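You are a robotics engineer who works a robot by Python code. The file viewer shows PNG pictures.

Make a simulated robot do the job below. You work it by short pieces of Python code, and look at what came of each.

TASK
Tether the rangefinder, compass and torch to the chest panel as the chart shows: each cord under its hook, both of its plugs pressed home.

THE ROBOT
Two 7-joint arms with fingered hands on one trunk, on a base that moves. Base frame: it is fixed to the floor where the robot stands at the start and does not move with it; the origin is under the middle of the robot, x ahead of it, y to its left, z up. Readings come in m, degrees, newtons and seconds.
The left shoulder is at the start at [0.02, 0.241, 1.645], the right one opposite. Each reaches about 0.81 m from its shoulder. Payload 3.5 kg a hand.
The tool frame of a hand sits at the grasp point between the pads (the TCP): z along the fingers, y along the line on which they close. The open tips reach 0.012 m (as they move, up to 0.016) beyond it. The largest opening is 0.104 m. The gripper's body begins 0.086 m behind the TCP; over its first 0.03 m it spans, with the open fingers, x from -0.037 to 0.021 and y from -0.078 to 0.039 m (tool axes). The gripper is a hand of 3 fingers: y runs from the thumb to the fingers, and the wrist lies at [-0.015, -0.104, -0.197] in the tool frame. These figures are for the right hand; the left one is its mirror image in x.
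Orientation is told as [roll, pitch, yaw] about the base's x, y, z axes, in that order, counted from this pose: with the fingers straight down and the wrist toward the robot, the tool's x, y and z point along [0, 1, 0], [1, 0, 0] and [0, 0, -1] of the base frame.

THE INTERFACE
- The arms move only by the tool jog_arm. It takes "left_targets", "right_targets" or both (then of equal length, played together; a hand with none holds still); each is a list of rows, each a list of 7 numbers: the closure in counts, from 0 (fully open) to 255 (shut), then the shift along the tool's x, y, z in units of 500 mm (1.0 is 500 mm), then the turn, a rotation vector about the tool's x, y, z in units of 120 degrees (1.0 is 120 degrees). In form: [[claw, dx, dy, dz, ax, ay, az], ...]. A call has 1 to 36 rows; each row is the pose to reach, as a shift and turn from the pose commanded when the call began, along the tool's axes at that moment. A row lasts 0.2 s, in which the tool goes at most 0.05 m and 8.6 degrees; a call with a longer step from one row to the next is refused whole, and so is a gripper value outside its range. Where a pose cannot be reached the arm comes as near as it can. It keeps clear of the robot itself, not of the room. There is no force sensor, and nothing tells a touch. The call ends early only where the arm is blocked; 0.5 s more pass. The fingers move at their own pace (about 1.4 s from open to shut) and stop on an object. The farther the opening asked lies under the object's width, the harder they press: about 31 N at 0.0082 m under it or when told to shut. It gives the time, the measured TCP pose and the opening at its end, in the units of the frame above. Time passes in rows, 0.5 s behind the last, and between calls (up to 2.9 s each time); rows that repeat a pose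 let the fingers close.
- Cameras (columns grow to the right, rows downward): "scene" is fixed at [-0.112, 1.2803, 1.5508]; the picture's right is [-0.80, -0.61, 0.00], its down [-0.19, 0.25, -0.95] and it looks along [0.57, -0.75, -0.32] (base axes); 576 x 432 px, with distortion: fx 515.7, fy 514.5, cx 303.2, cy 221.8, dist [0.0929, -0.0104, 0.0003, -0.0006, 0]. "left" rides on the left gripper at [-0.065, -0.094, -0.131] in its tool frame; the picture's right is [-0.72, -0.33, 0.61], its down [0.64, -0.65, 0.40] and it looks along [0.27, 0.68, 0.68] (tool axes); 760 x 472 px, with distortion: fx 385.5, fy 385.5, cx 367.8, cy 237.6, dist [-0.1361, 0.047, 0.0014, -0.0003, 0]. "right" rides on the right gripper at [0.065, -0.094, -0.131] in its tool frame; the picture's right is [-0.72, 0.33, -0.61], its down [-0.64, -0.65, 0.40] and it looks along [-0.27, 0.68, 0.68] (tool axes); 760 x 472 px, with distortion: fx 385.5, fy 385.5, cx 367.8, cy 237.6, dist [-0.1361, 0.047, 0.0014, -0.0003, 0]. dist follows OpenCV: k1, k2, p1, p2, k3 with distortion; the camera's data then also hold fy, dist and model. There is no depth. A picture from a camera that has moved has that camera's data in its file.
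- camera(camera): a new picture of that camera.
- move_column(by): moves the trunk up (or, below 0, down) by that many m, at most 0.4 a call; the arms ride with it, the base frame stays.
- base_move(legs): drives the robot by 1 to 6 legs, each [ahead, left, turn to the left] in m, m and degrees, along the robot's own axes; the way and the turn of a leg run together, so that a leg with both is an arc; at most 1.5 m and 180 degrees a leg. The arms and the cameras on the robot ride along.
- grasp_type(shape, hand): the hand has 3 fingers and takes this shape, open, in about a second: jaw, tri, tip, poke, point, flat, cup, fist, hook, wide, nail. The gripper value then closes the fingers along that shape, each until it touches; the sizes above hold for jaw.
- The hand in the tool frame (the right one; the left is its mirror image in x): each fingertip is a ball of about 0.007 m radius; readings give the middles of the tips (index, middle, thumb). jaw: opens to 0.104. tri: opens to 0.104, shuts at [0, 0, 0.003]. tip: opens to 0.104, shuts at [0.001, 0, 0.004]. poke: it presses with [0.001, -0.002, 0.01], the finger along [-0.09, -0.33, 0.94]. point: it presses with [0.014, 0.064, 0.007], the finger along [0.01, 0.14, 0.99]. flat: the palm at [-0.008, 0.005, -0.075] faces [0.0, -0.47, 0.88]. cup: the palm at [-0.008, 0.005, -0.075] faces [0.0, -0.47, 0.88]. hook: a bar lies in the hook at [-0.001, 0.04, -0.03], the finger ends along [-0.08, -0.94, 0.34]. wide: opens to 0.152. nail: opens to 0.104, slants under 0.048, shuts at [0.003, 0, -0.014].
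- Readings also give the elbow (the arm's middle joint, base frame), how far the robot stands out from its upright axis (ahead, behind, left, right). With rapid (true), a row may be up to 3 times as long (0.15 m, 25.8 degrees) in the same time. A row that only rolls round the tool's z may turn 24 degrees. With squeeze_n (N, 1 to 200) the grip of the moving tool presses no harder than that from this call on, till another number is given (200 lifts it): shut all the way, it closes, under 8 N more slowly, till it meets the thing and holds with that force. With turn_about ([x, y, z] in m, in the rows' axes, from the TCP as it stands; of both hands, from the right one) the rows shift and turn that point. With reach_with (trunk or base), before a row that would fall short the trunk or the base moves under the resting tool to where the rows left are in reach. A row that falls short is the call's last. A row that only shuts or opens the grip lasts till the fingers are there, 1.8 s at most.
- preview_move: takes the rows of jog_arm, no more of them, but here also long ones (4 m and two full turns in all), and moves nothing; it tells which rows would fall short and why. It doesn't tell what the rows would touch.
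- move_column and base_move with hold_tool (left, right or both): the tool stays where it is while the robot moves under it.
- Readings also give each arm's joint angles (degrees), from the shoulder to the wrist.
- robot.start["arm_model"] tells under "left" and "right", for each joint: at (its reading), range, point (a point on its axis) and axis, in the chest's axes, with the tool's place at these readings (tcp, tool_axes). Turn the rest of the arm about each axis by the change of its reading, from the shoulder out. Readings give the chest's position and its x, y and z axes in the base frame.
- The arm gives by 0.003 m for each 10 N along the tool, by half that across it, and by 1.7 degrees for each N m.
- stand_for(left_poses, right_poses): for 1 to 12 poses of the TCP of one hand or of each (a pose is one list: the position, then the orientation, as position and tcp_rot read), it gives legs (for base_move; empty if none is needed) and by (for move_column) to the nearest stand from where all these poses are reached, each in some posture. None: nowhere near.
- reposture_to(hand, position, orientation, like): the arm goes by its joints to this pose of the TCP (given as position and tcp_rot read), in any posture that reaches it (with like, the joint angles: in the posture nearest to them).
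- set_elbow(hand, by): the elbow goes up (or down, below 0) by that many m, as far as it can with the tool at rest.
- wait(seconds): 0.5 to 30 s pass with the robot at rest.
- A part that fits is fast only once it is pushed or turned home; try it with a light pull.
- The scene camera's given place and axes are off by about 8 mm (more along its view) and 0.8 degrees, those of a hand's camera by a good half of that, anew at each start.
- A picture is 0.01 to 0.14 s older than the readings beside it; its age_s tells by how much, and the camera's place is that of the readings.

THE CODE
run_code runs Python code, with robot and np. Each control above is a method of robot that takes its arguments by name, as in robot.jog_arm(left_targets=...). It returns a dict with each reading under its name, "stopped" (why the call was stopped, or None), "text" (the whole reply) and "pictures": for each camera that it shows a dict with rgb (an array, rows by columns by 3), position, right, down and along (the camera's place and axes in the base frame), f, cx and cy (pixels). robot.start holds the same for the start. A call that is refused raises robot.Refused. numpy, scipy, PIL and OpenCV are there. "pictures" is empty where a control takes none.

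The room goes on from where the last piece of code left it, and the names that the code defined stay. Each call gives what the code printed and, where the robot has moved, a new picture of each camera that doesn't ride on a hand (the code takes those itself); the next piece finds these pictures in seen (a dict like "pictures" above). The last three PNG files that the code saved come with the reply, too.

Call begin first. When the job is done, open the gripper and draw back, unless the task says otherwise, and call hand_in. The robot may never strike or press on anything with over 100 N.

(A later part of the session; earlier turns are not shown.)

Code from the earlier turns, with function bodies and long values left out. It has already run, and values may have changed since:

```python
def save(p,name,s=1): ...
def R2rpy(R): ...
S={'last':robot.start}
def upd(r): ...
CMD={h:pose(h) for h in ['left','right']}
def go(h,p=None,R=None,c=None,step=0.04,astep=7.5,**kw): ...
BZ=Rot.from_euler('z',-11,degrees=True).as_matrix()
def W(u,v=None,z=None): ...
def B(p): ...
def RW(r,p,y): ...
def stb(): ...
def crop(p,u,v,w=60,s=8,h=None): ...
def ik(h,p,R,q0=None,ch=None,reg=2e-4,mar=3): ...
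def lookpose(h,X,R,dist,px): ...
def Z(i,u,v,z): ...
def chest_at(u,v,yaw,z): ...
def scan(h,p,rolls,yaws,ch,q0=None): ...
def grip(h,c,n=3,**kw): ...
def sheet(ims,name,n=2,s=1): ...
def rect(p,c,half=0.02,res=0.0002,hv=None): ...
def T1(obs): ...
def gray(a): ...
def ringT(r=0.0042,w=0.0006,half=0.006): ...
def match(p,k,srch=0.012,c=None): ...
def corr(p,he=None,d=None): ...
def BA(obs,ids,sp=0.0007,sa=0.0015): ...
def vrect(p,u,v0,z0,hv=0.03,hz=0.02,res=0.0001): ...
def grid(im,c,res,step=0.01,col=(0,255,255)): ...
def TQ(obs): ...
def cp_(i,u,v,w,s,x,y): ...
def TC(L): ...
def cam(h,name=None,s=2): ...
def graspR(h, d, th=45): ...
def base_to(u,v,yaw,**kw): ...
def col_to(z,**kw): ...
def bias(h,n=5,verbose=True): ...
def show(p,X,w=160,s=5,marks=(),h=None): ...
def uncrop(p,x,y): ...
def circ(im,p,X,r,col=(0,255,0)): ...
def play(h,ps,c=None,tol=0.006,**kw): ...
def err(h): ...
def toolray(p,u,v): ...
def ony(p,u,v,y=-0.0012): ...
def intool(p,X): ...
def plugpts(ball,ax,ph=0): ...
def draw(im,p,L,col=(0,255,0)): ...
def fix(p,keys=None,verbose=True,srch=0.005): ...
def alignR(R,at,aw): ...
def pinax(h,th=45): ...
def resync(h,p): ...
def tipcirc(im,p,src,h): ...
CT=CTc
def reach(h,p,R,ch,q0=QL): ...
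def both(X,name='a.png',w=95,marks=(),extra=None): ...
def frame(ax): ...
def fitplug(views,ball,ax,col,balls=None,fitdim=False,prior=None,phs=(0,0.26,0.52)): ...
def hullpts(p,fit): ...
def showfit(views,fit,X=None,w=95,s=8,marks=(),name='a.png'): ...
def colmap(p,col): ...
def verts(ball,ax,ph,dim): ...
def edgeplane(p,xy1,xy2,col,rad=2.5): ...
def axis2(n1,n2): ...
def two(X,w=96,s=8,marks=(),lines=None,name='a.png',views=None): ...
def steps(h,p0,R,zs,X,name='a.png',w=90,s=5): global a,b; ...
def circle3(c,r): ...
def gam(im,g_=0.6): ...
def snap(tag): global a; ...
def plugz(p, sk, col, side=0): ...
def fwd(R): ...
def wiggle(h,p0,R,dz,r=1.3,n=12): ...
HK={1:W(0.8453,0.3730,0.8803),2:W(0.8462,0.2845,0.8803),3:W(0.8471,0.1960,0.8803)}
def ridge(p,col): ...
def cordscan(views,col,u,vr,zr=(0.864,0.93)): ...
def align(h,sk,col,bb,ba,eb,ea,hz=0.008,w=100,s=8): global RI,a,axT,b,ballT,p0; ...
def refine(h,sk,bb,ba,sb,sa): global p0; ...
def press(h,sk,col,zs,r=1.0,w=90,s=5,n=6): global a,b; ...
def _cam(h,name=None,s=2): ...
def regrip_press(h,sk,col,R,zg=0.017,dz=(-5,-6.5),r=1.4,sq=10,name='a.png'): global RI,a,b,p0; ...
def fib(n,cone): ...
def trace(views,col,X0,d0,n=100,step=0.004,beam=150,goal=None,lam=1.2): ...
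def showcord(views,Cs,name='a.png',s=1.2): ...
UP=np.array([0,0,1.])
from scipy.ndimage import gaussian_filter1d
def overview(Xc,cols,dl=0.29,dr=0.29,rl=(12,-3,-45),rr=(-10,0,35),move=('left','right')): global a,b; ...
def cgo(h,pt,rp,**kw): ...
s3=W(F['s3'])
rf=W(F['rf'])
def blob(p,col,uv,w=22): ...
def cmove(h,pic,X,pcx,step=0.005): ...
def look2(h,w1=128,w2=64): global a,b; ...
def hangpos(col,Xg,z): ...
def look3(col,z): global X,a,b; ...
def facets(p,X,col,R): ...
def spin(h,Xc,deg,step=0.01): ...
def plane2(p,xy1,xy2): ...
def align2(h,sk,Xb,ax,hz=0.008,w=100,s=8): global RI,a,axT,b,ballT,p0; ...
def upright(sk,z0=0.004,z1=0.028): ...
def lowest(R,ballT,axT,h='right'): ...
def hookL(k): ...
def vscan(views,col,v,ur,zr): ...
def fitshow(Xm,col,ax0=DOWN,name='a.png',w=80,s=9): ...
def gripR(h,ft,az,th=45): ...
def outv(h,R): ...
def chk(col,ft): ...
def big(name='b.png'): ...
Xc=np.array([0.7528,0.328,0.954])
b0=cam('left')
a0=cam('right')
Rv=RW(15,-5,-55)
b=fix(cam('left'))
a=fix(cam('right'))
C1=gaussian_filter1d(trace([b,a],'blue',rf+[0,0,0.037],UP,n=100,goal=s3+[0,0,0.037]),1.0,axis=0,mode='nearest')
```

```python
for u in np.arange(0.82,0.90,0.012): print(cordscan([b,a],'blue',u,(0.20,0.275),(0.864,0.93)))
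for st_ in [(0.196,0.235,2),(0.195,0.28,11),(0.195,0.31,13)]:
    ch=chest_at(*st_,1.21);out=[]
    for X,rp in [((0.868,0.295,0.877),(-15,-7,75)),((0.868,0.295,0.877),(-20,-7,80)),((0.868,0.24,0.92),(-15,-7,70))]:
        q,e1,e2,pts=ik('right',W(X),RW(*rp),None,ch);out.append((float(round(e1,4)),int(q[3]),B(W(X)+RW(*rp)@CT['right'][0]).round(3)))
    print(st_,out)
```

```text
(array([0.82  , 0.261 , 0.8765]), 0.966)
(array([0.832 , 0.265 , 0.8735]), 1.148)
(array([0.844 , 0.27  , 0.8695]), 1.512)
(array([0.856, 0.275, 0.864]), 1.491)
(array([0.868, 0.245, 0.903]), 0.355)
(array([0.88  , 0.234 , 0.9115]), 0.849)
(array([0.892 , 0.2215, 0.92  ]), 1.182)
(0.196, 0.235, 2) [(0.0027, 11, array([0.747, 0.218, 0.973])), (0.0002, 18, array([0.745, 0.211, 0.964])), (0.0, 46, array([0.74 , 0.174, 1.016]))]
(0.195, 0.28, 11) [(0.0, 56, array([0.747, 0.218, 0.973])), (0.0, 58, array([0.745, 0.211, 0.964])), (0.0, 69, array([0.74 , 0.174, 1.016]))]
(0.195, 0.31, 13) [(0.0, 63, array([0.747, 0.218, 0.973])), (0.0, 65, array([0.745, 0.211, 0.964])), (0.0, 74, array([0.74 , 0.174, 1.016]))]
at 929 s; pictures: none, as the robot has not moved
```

```python
r_=base_to(0.195,0.28,11,hold_tool='both')
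grip('right',255,5,squeeze_n=3)
Rv=RW(22,-12,-72);go('left',lookpose('left',W(0.85,0.27,0.88),Rv,0.29,(500,170)),Rv,step=0.02)
Xc=np.array([0.872,0.2413,0.906])
GV=np.array([0,-0.0006,0.0095])
def ggo(pt,rp,h='right',**kw):
    R=RW(*rp);return go(h,W(*pt)-R@GV,R,**{**dict(step=0.005,astep=4),**kw})
ggo(Xc+[0,0,0.03],(-15,-5,55),step=0.012)
a=fix(cam('right'));resync('right',a)
ggo(Xc+[0,0,0.004],(-15,-5,55))
b=fix(cam('left'));a=fix(cam('right'));Xq=a['tcp'][0]+a['tcp'][1]@GV;print(B(Xq));both(Xq,marks=[Xq,W(Xc)])
```

```text
right gap 0.0 [[0.0021, 0.004, 0.0044], [-0.0092, -0.0032, -0.0529], [-0.0007, -0.007, 0.0031]]
fix ['s2', 'n1'] [-0.1  0.   1.5] [ 0.05 -0.02  0.  ] res 0.25
fix ['s2', 'n1'] [-0.2  0.1  0. ] [-0.03  0.01  0.02] res 0.225
nofix ['n1']
[0.8727 0.2409 0.909 ]
at 940 s; pictures: scene, a.png
```

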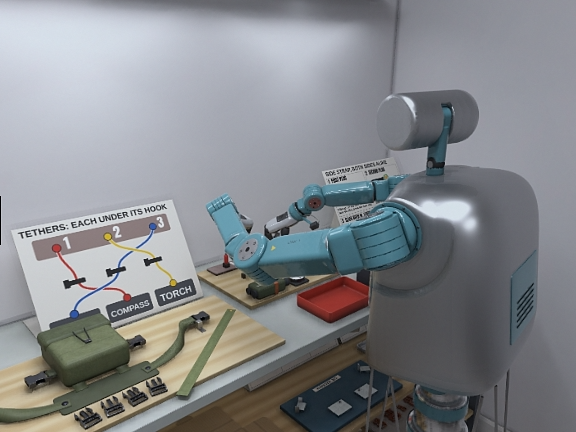

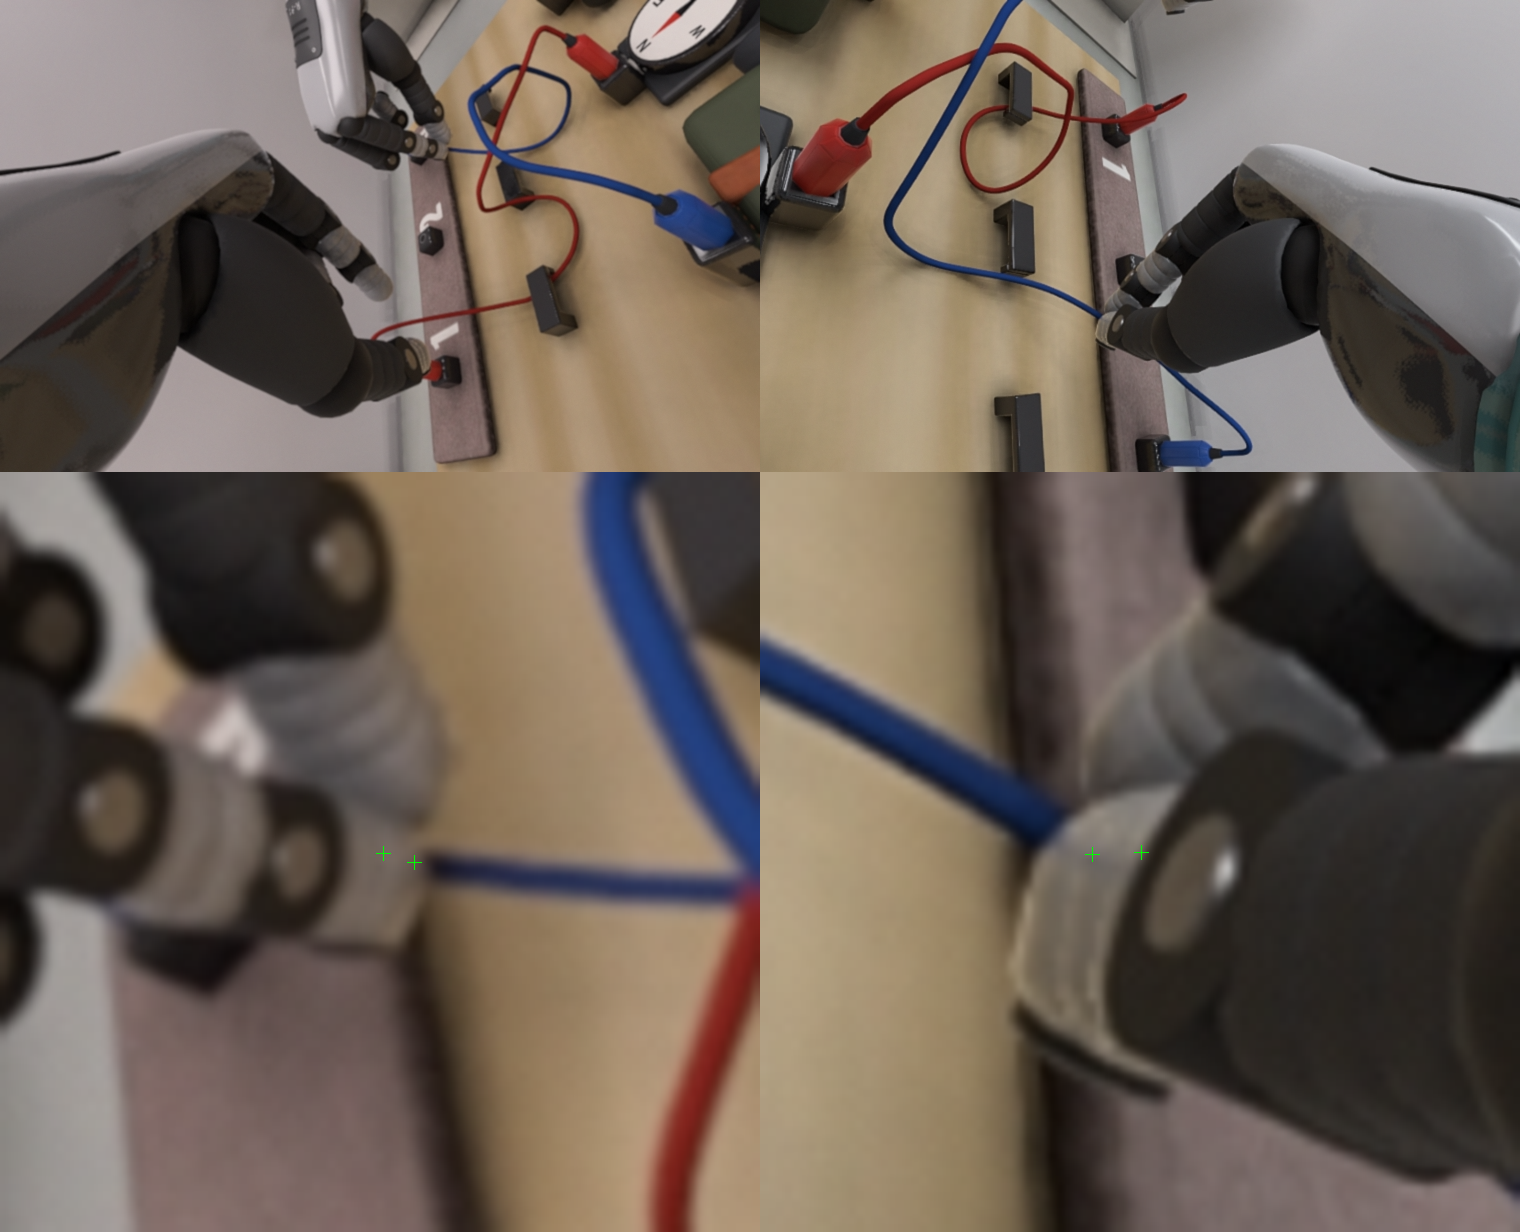

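```python
ggo((0.871,0.242,0.89),(-15,-5,60),step=0.004)
a0=fix(cam('right'),verbose=False);b0=fix(cam('left'),verbose=False)
ggo((0.870,0.243,0.8675),(-15,-5,68),step=0.004)
b=fix(cam('left'));a=fix(cam('right'));Xq=a['tcp'][0]+a['tcp'][1]@GV;print(B(Xq),err('right'))
X=W(0.855,0.255,0.875);sheet([show(p,X,w,s) for p,w,s in [(b0,120,6),(a0,240,3),(b,120,6),(a,240,3)]],'a.png')
```

```text
fix ['s2', 'n1'] [ 0.  -0.8  0.2] [-0.03  0.01  0.01] res 0.125
nofix ['n1']
[0.8706 0.2437 0.8703] [0.6 0.7 2.8]
at 943 s; pictures: scene, a.png
```

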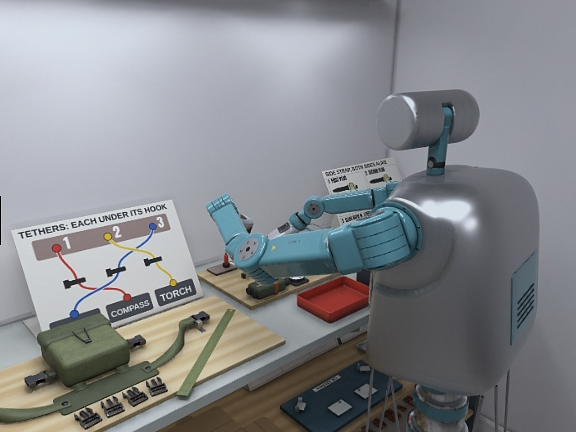

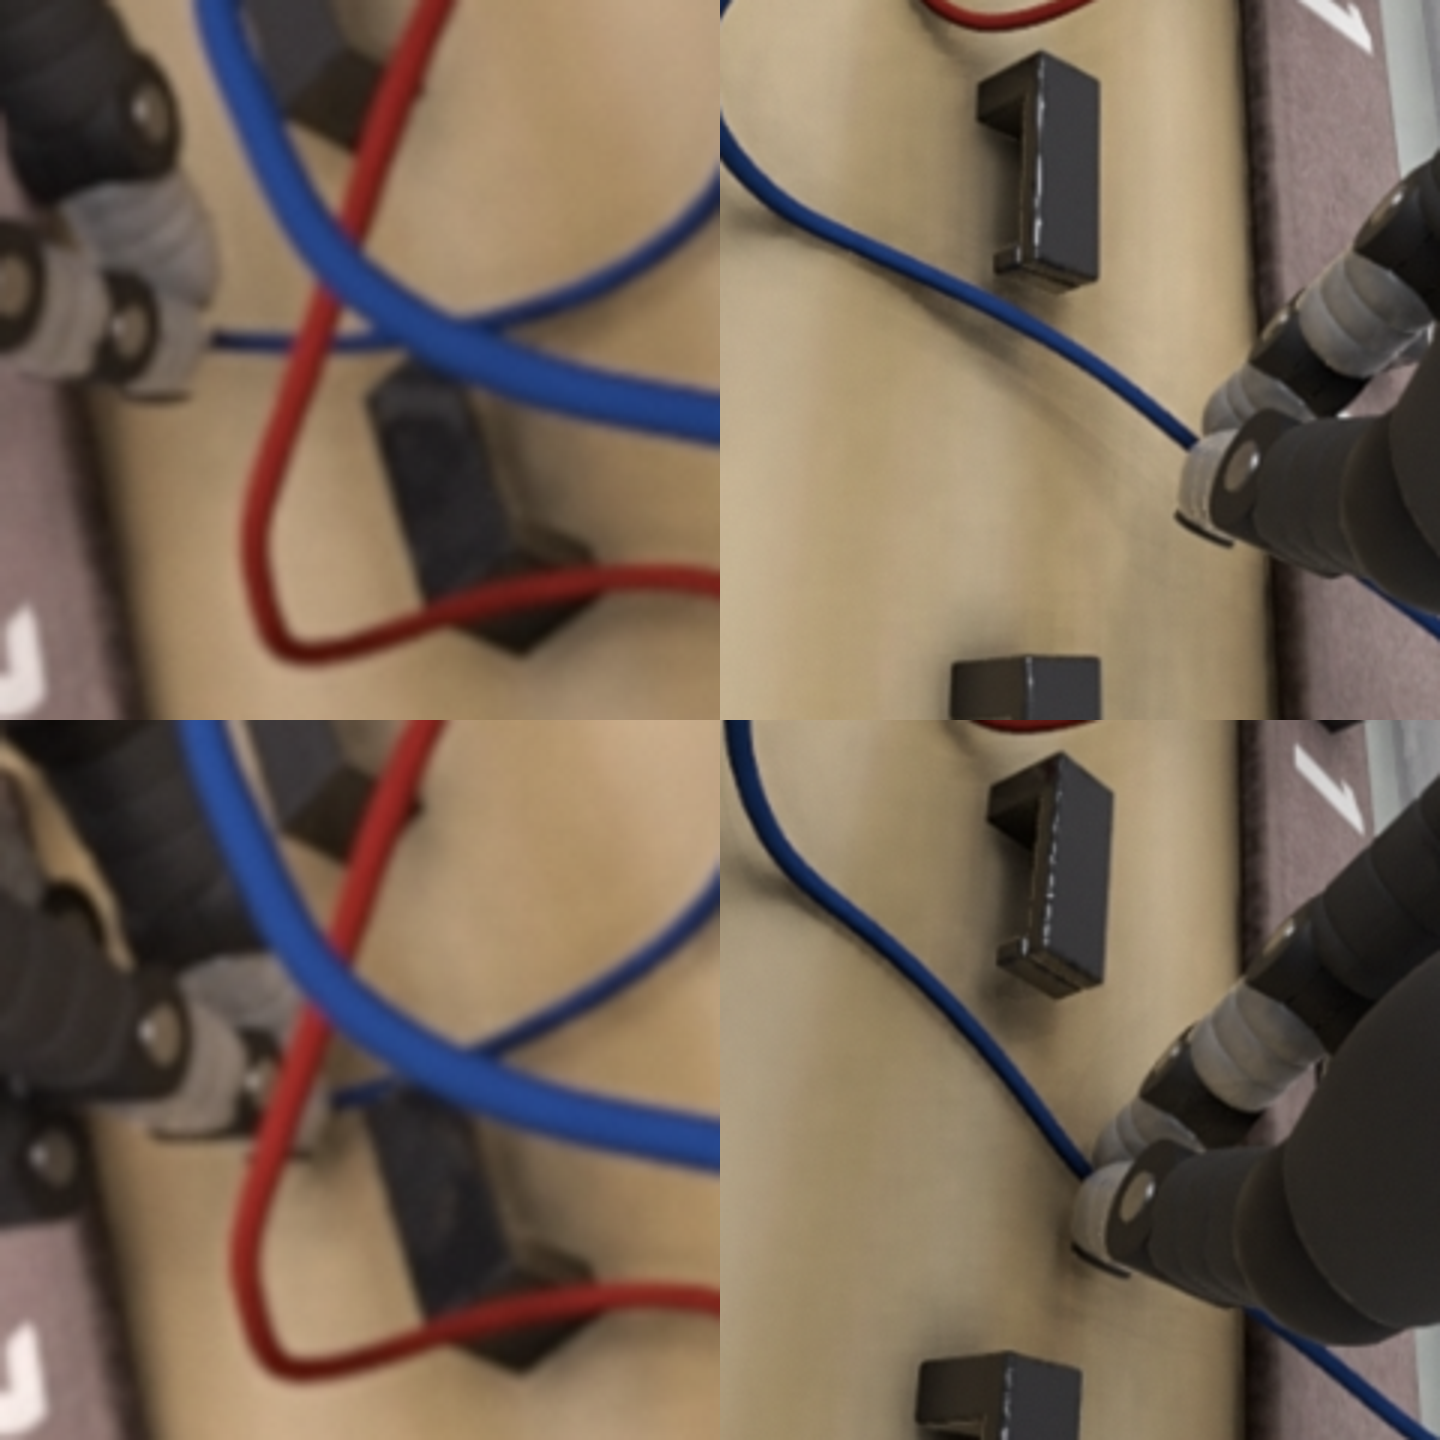

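```python
ggo((0.870,0.243,0.8692),(-15,-5,70),step=0.003);print(err('right'))
ims=[]
for v,y in [(0.262,74),(0.276,78),(0.29,80)]:
    ggo((0.869,v,0.8692),(-15,-5,y),step=0.003)
    b=fix(cam('left'),verbose=False);a=fix(cam('right'),verbose=False);print(err('right'))
    X=W(0.85,0.275,0.872);ims+=[show(b,X,100,5),show(a,X,250,2)]
sheet(ims[0::2]+ims[1::2],'a.png',3)
```

```text
[0.9 1.2 1.2]
[1.6 0.2 1.7]
[0.8 0.7 0.2]
[ 1.7 -2.   0.9]
at 949 s; pictures: scene, a.png
```

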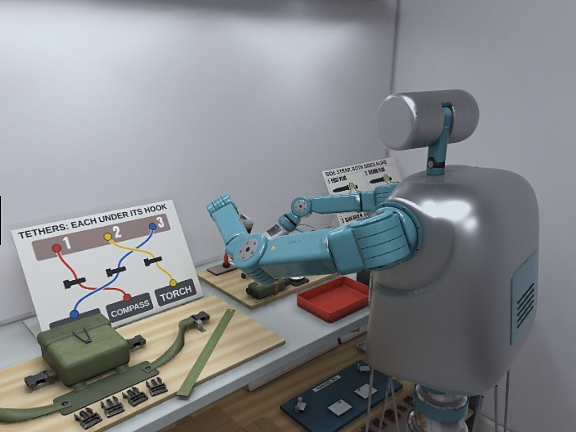

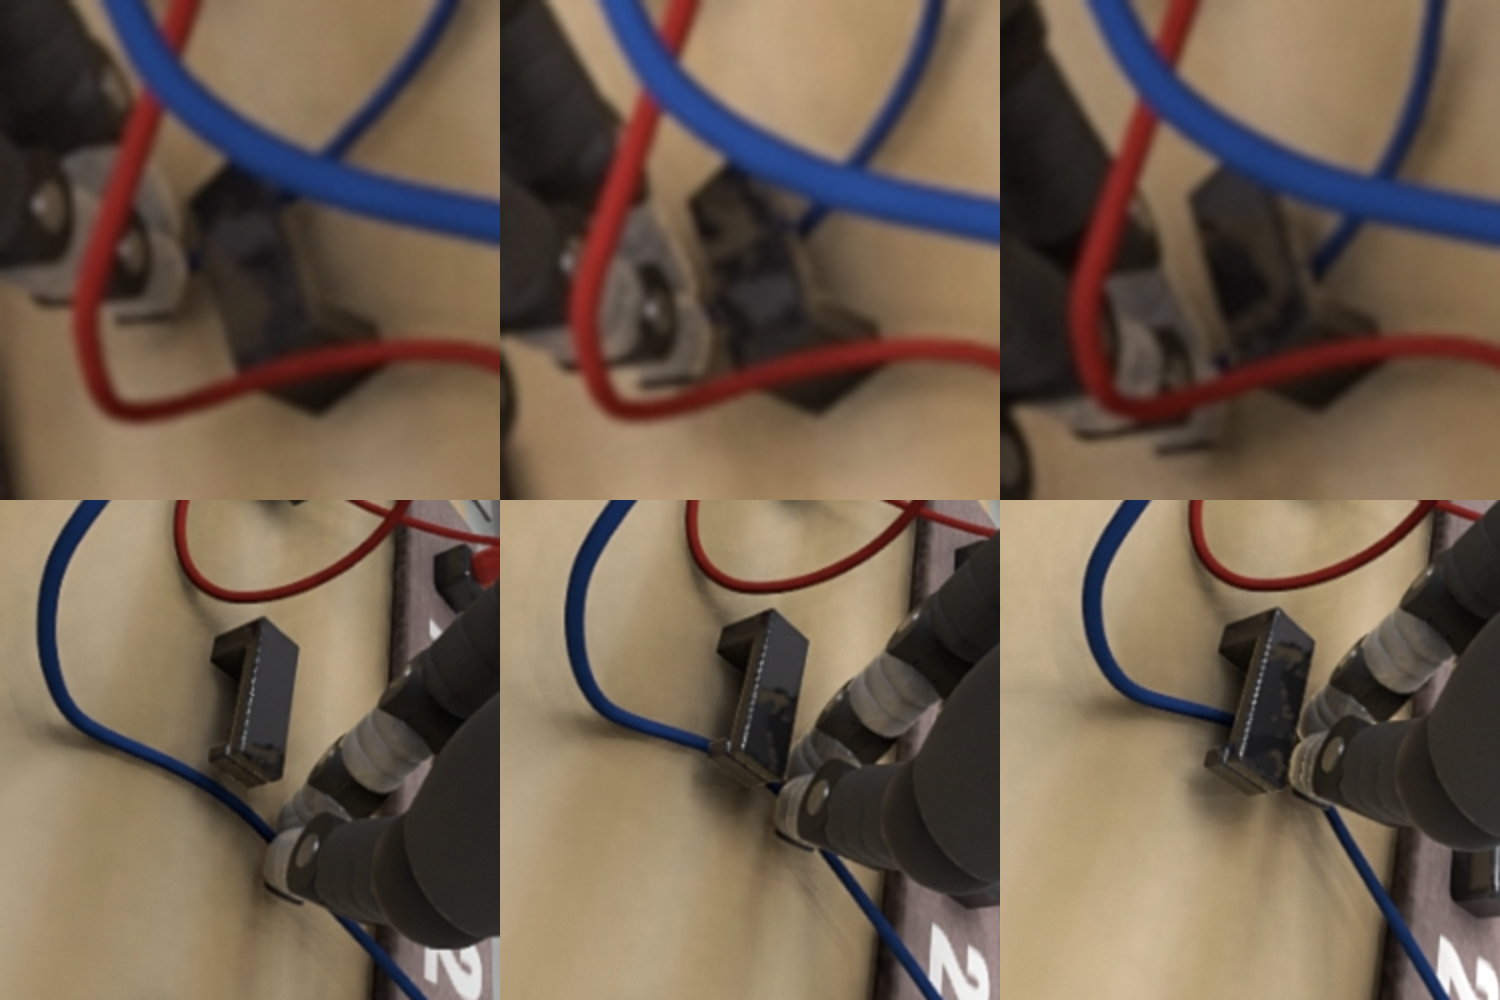

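```python
ggo((0.869,0.293,0.8692),(-15,-5,80),step=0.002)
ggo((0.871,0.293,0.885),(-15,-5,80),step=0.002)
ggo((0.872,0.285,0.915),(-15,-5,75),step=0.005)
a0=fix(cam('right'),verbose=False)
Rv=RW(-15,-8,55);go('right',lookpose('right',W(0.84,0.28,0.88),Rv,0.25,(220,200)),Rv,step=0.015)
upd(robot.wait(seconds=3))
b=fix(cam('left'));a=fix(cam('right'));big('b.png')
sheet([show(a0,HK[2],160,4),show(b,HK[2],80,8),show(a,HK[2],80,8)],'a.png',3)
```

```text
fix ['s2', 'n1'] [ 0.  -0.7  0.3] [-0.02  0.   -0.  ] res 0.075
fix ['s2', 'to', 'n1', 'n3'] [ 1.2  0.4 -0.8] [0.07 0.01 0.05] res 0.25
at 958 s; pictures: scene, b.png, a.png
```

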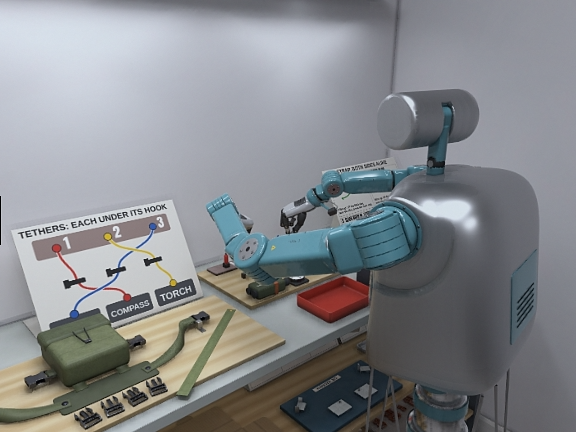

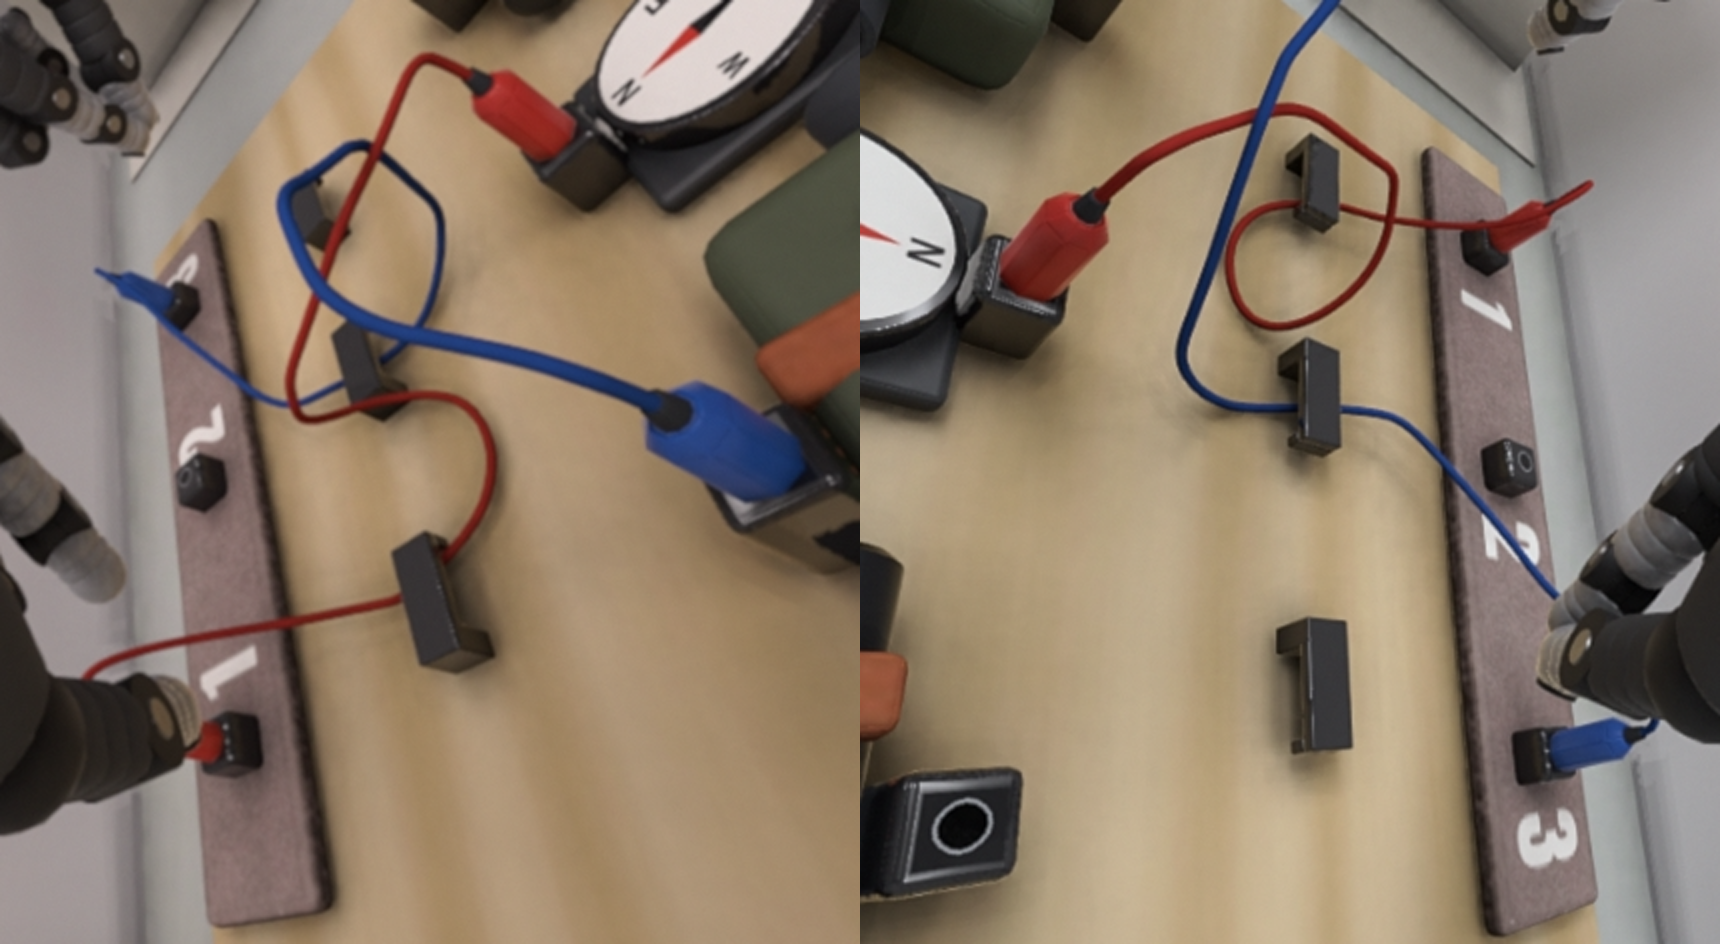

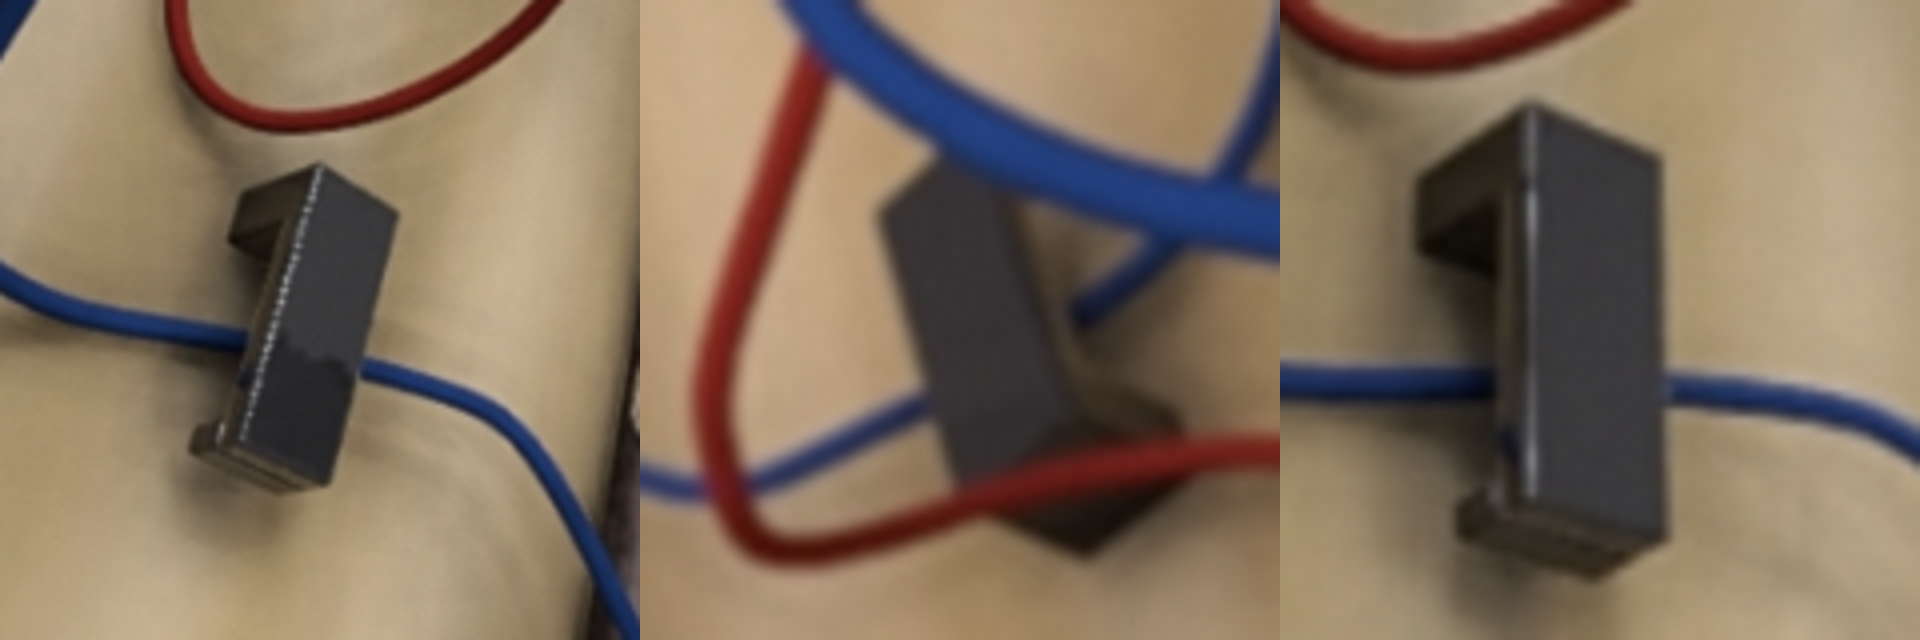

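```python
go('left',CMD['left'][0]+[0,0,0.06],None,step=0.02)
go('left',W(0.66,0.45,1.10),RW(15,-3,-45))
go('right',CMD['right'][0]+[0,0,0.05],None,step=0.02)
go('right',W(0.66,0.22,1.10),RW(0,0,20),c=195)
col_to(1.36)
base_to(0.195,0.17,-5);stb()
for X,rp in [((0.62,-0.18,1.10),(0,0,-20)),((0.62,-0.22,1.05),(0,0,-30)),((0.62,-0.25,1.05),(0,0,-45)),((0.60,-0.28,1.05),(0,0,-10))]:
    q,e1,e2,pts=ik('right',W(X),RW(*rp));print(X,rp,q.round(0),round(e1,4),'elb',B(pts[3]).round(3),'wr',B(pts[5]).round(3))
save(np.array(crop(cam('scene'),430,245,100,9)[0]),'a.png')
```

```text
left B [0.6892 0.2028 1.2468] [ 15.2  -3.1 -61.2] gap 0.0226 tip q [70.5, 26.8, -46.6, 109.5, 58.0, -89.4, 3.9] elb [0.524 0.501 1.273]
right B [ 0.6226 -0.0169  1.244 ] [0.  0.  3.3] gap 0.0238 tip q [78.6, 40.2, -55.9, 122.5, 59.1, -100.9, 59.7] elb [ 0.427 -0.272  1.313]
t 968.5 base [0.195  0.1691] -4.9 chest [0.2054 0.1677 1.3579] [0.9593, -0.2799, -0.0382] [-0.452, 0.302] [0.526, 0.24, 0.43, 0.491]
(0.62, -0.18, 1.1) (0, 0, -20) [ 58.  65. -62. 122.  42. -81.  70.] 0.0 elb [ 0.311 -0.347  1.283] wr [ 0.517 -0.159  1.297]
(0.62, -0.22, 1.05) (0, 0, -30) [ 53.  66. -65. 117.  35. -77.  78.] 0.0 elb [ 0.299 -0.348  1.273] wr [ 0.522 -0.181  1.247]
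(0.62, -0.25, 1.05) (0, 0, -45) [ 53.  64. -64. 113.  34. -85.  88.] 0.0 elb [ 0.306 -0.345  1.27 ] wr [ 0.536 -0.187  1.247]
(0.6, -0.28, 1.05) (0, 0, -10) [ 55.  81. -70. 112.  50. -49.  50.] 0.0 elb [ 0.241 -0.372  1.319] wr [ 0.495 -0.277  1.247]
at 968 s; pictures: scene, a.png
```

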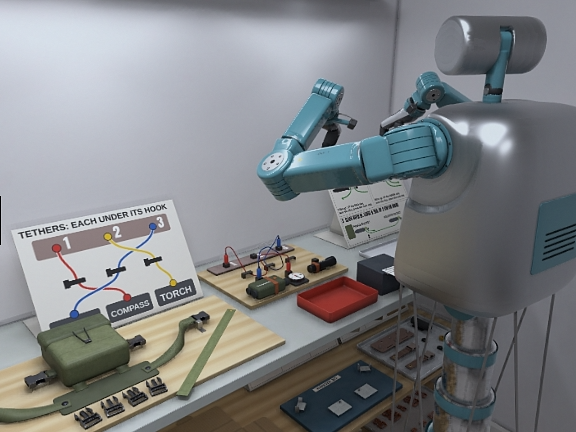

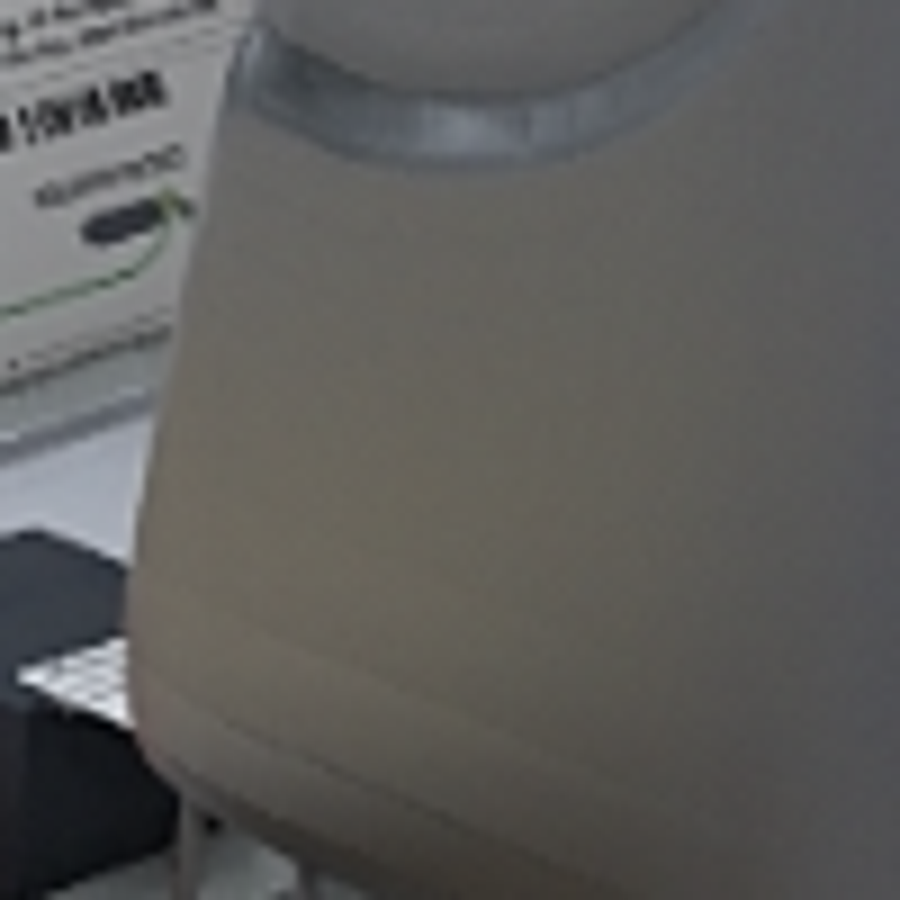

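```python
Xy=W(0.62,-0.39,0.86)
for rp,dist,px in [((0,0,-45),0.36,(230,300)),((-20,0,-45),0.36,(230,280)),((-25,0,-30),0.36,(230,300)),((-35,0,-20),0.36,(230,300)),((-20,-10,-60),0.36,(230,250))]:
    R=RW(*rp);p=lookpose('right',Xy,R,dist,px);q,e1,e2,pts=ik('right',p,R);print(rp,B(p).round(3),'cam',B(p+R@CT['right'][0]).round(3),q.round(0),round(e1,4),'elb',B(pts[3]).round(3),'wr',B(pts[5]).round(3))
```

```text
(0, 0, -45) [ 0.555 -0.366  1.053] cam [ 0.536 -0.254  1.183] [ 57.  87. -74. 113.  42. -62.  82.] 0.0 elb [ 0.215 -0.376  1.338] wr [ 0.471 -0.303  1.251]
(-20, 0, -45) [ 0.586 -0.318  1.051] cam [ 0.595 -0.177  1.149] [ 58.  65. -70. 108.  34. -95.  75.] 0.0 elb [ 0.31  -0.346  1.28 ] wr [ 0.55  -0.207  1.241]
(-25, 0, -30) [ 0.593 -0.311  1.048] cam [ 0.57  -0.165  1.137] [ 58.  66. -73. 111.  29. -89.  64.] 0.0 elb [ 0.307 -0.348  1.282] wr [ 0.538 -0.198  1.233]
(-35, 0, -20) [ 0.591 -0.287  1.035] cam [ 0.548 -0.134  1.103] [ 59.  62. -80. 113.  21. -93.  59.] 0.0 elb [ 0.324 -0.337  1.269] wr [ 0.527 -0.157  1.205]
(-20, -10, -60) [ 0.565 -0.279  1.028] cam [ 0.603 -0.131  1.11 ] [  60.   56.  -80.  110.   27. -112.  100.] 0.0 elb [ 0.345 -0.323  1.258] wr [ 0.543 -0.134  1.198]
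at 968 s; pictures: none, as the robot has not moved
```

```python
R=RW(-25,0,-30);p=lookpose('right',Xy,R,0.36,(230,300))
go('right',W(0.60,-0.15,1.14),RW(-10,0,-10),step=0.03);print(B(S['last']['right_elbow']))
go('right',p,R,step=0.03);print(B(S['last']['right_elbow']));y1=cam('right')
R=RW(-5,0,-15);p=W(0.60,-0.35,1.02);q,e1,e2,pts=ik('right',p,R);print(B(pts[3]))
if B(pts[3])[1]>-0.41: go('right',p,R,step=0.02)
y2=cam('right');stb()
save(np.hstack([y1['rgb'],y2['rgb']]),'a.png')
c0=np.array([0.62,-0.40,0.857]);sheet([grid(rect(p,c0,0.16,0.0004,0.15),c0,0.0004,0.05) for p in (y1,y2)],'b.png')
```

```text
[ 0.3359 -0.3333  1.2862]
[ 0.3061 -0.345   1.273 ]
[ 0.2407 -0.369   1.3125]
left B [0.6894 0.2033 1.2466] [ 15.1  -3.1 -61.2] gap 0.0226 tip q [70.4, 26.9, -46.7, 109.5, 57.9, -89.3, 3.9] elb [0.524 0.501 1.275]
right B [ 0.6008 -0.3507  1.0205] [ -5.    0.2 -14.7] gap 0.0238 tip q [47.6, 79.6, -65.9, 101.1, 47.2, -45.5, 46.3] elb [ 0.242 -0.369  1.31 ]
t 973.2 base [0.195  0.1692] -4.9 chest [0.2049 0.1692 1.3591] [0.9592, -0.2801, -0.0379] [-0.452, 0.302] [0.526, 0.24, 0.431, 0.595]
at 973 s; pictures: scene, a.png, b.png
```

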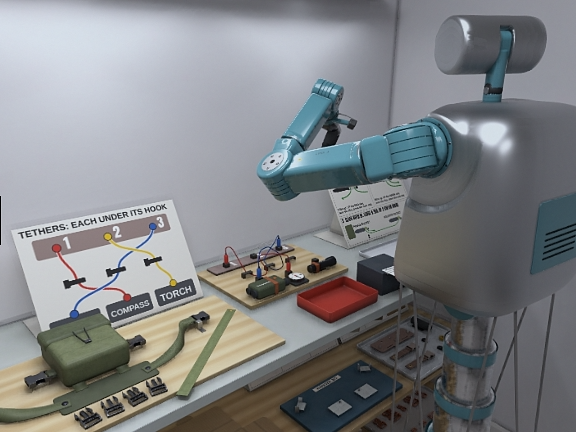

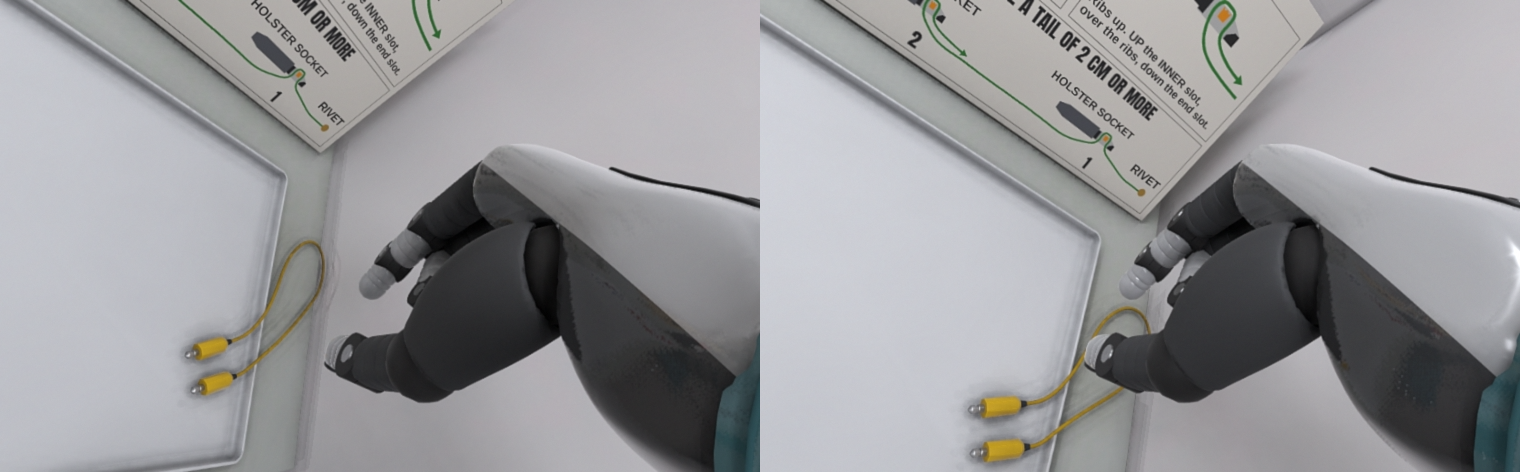

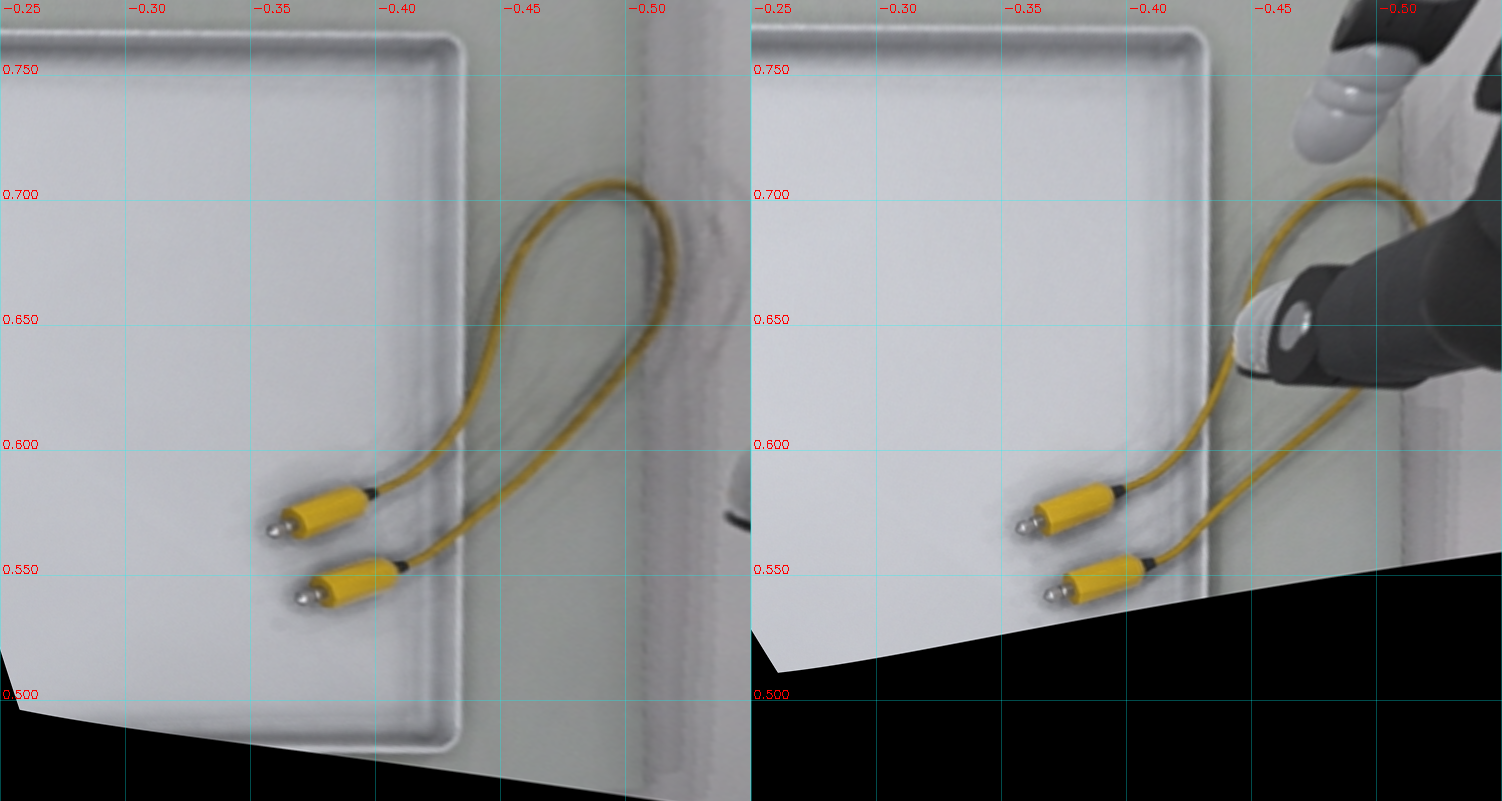

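```python
d=np.array([-0.29,0.957,0]);d/=np.linalg.norm(d);Rg=graspR('right',d,105);print(R2rpy(BZ.T@Rg))
ball=np.array([0.542,-0.371,0.8595]);pp=ball-0.021*d
for st_ in [(0.195,0.17,-5),(0.195,0.17,-15),(0.195,0.12,-15)]:
  for z in (1.36,1.28,1.22):
    ch=chest_at(*st_,z);q,e1,e2,pts=ik('right',W(pp[0],pp[1],0.866),Rg,None,ch);print(st_,z,q.round(0),round(e1,4),'elb',B(pts[3]).round(3),'wr',B(pts[5]).round(3))
```

```text
[-15.       0.      16.8584]
(0.195, 0.17, -5) 1.36 [ 43.  73. -90.  77.  34.  -2.  29.] 0.0 elb [ 0.257 -0.358  1.273] wr [ 0.438 -0.387  1.06 ]
(0.195, 0.17, -5) 1.28 [ 41.  86. -78.  94.  60. -11.   4.] 0.0 elb [ 0.227 -0.375  1.245] wr [ 0.438 -0.386  1.06 ]
(0.195, 0.17, -5) 1.22 [ 40.  95. -70. 103.  69. -15.  -2.] 0.0 elb [ 0.212 -0.377  1.225] wr [ 0.438 -0.386  1.06 ]
(0.195, 0.17, -15) 1.36 [ 38.  58. -67.  68.  81. -18. -35.] 0.0 elb [ 0.213 -0.335  1.219] wr [ 0.438 -0.386  1.06 ]
(0.195, 0.17, -15) 1.28 [ 48.  71. -73.  87.  70. -23. -15.] 0.0 elb [ 0.194 -0.366  1.196] wr [ 0.438 -0.386  1.06 ]
(0.195, 0.17, -15) 1.22 [ 50.  79. -67.  97.  71. -30. -13.] 0.0 elb [ 0.178 -0.375  1.165] wr [ 0.438 -0.386  1.06 ]
(0.195, 0.12, -15) 1.36 [ 49.  60. -88.  79.  43. -14.  15.] 0.0 elb [ 0.224 -0.394  1.241] wr [ 0.438 -0.387  1.06 ]
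(0.195, 0.12, -15) 1.28 [ 49.  71. -77.  97.  49. -26.   9.] 0.0 elb [ 0.195 -0.416  1.197] wr [ 0.438 -0.387  1.06 ]
(0.195, 0.12, -15) 1.22 [ 51.  78. -70. 107.  55. -33.   6.] 0.0 elb [ 0.18  -0.425  1.163] wr [ 0.438 -0.387  1.06 ]
at 973 s; pictures: none, as the robot has not moved
```

```python
col_to(1.30,hold_tool='right')
Rg=graspR('right',d,102)
go('right',W(pp[0],pp[1],0.95),Rg,step=0.02,c=205);y1=cam('right')
go('right',W(pp[0],pp[1],0.905),Rg,step=0.01);a=cam('right');stb()
c0=np.array([0.558,-0.385,0.8595]);sheet([grid(rect(p,c0,0.035,0.0001,0.035),c0,0.0001) for p in (y1,a)],'a.png')
```

```text
left B [0.6887 0.2016 1.1865] [ 15.2  -3.1 -61.2] gap 0.0226 tip q [70.3, 26.2, -44.6, 111.8, 56.9, -91.8, 4.5] elb [0.528 0.496 1.206]
right B [ 0.5471 -0.3903  0.9043] [-12.    0.2  17. ] gap 0.0227 tip q [41.4, 87.0, -74.4, 93.0, 84.0, -14.9, -18.3] elb [ 0.219 -0.375  1.268]
t 977.5 base [0.195  0.1692] -4.9 chest [0.2145 0.1675 1.2993] [0.9579, -0.2797, -0.0649] [-0.393, 0.361] [0.526, 0.24, 0.428, 0.606]
at 978 s; pictures: scene, a.png
```

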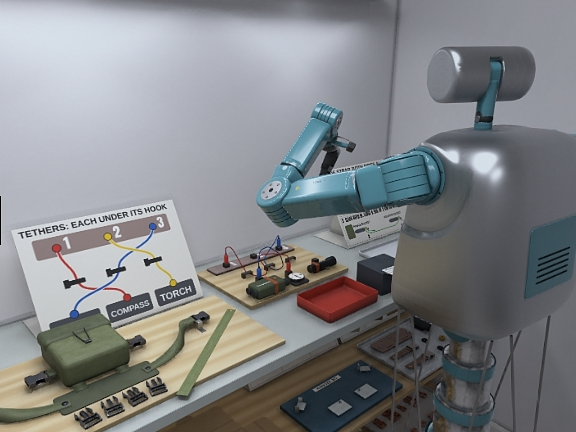

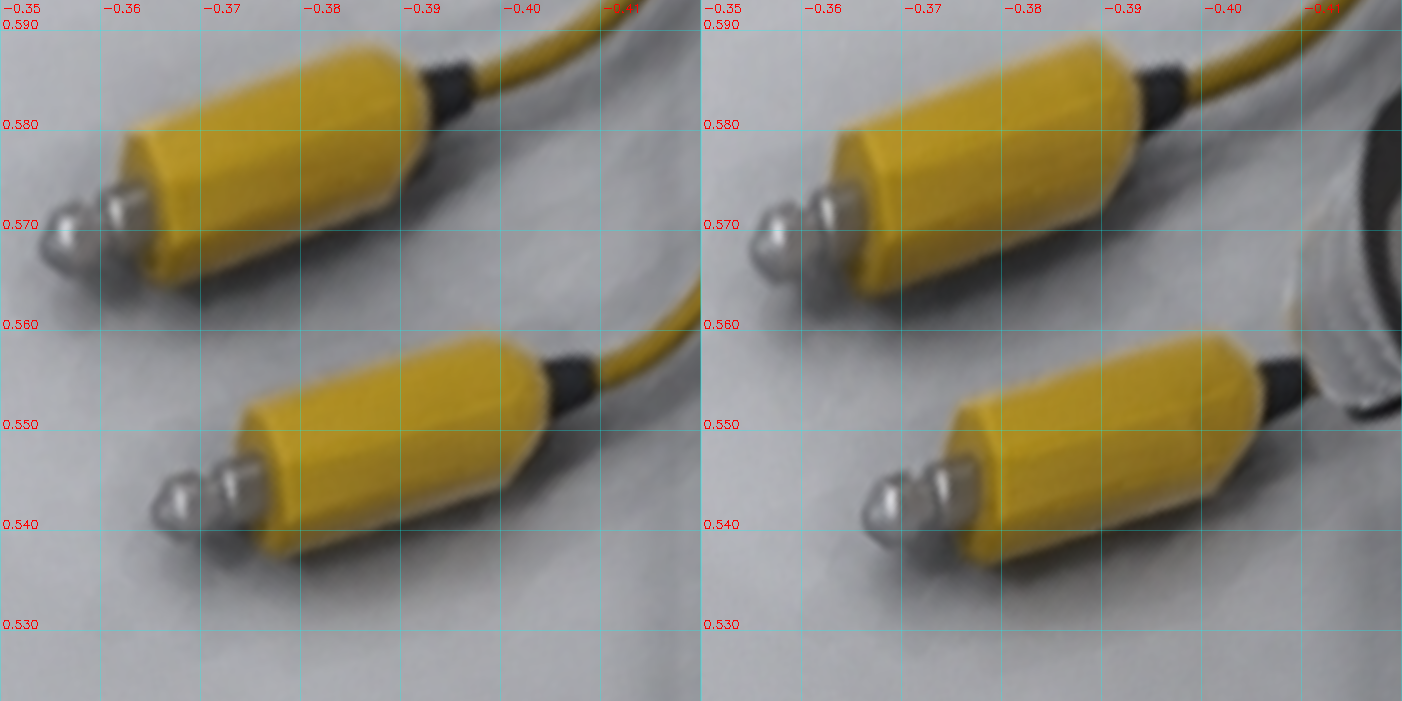

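```python
d=np.array([-0.30,0.954,0]);d/=np.linalg.norm(d);Rg=graspR('right',d,102)
ball=np.array([0.542,-0.3692,0.8595]);pp=ball-0.021*d;pct=np.array([0,0.0,0.004])
go('right',W(pp[0],pp[1],0.8745)-Rg@pct,Rg,step=0.008,astep=4,c=214);grip('right',214,3)
a=cam('right');im=show(a,W(pp),110,8,[W(ball)]);draw(im,a,plugpts(W(ball),W(d)));tipcirc(im,a,a,'right');save(im,'a.png');print(err('right'),intool(a,W(pp)))
```

```text
right gap 0.0166 [[-0.0002, 0.0154, 0.0043], [-0.0092, -0.0045, -0.0467], [0.0003, -0.0161, 0.0027]]
[-0.9  1.1 -0.6] [0.0017 0.0006 0.0184]
at 980 s; pictures: scene, a.png
```

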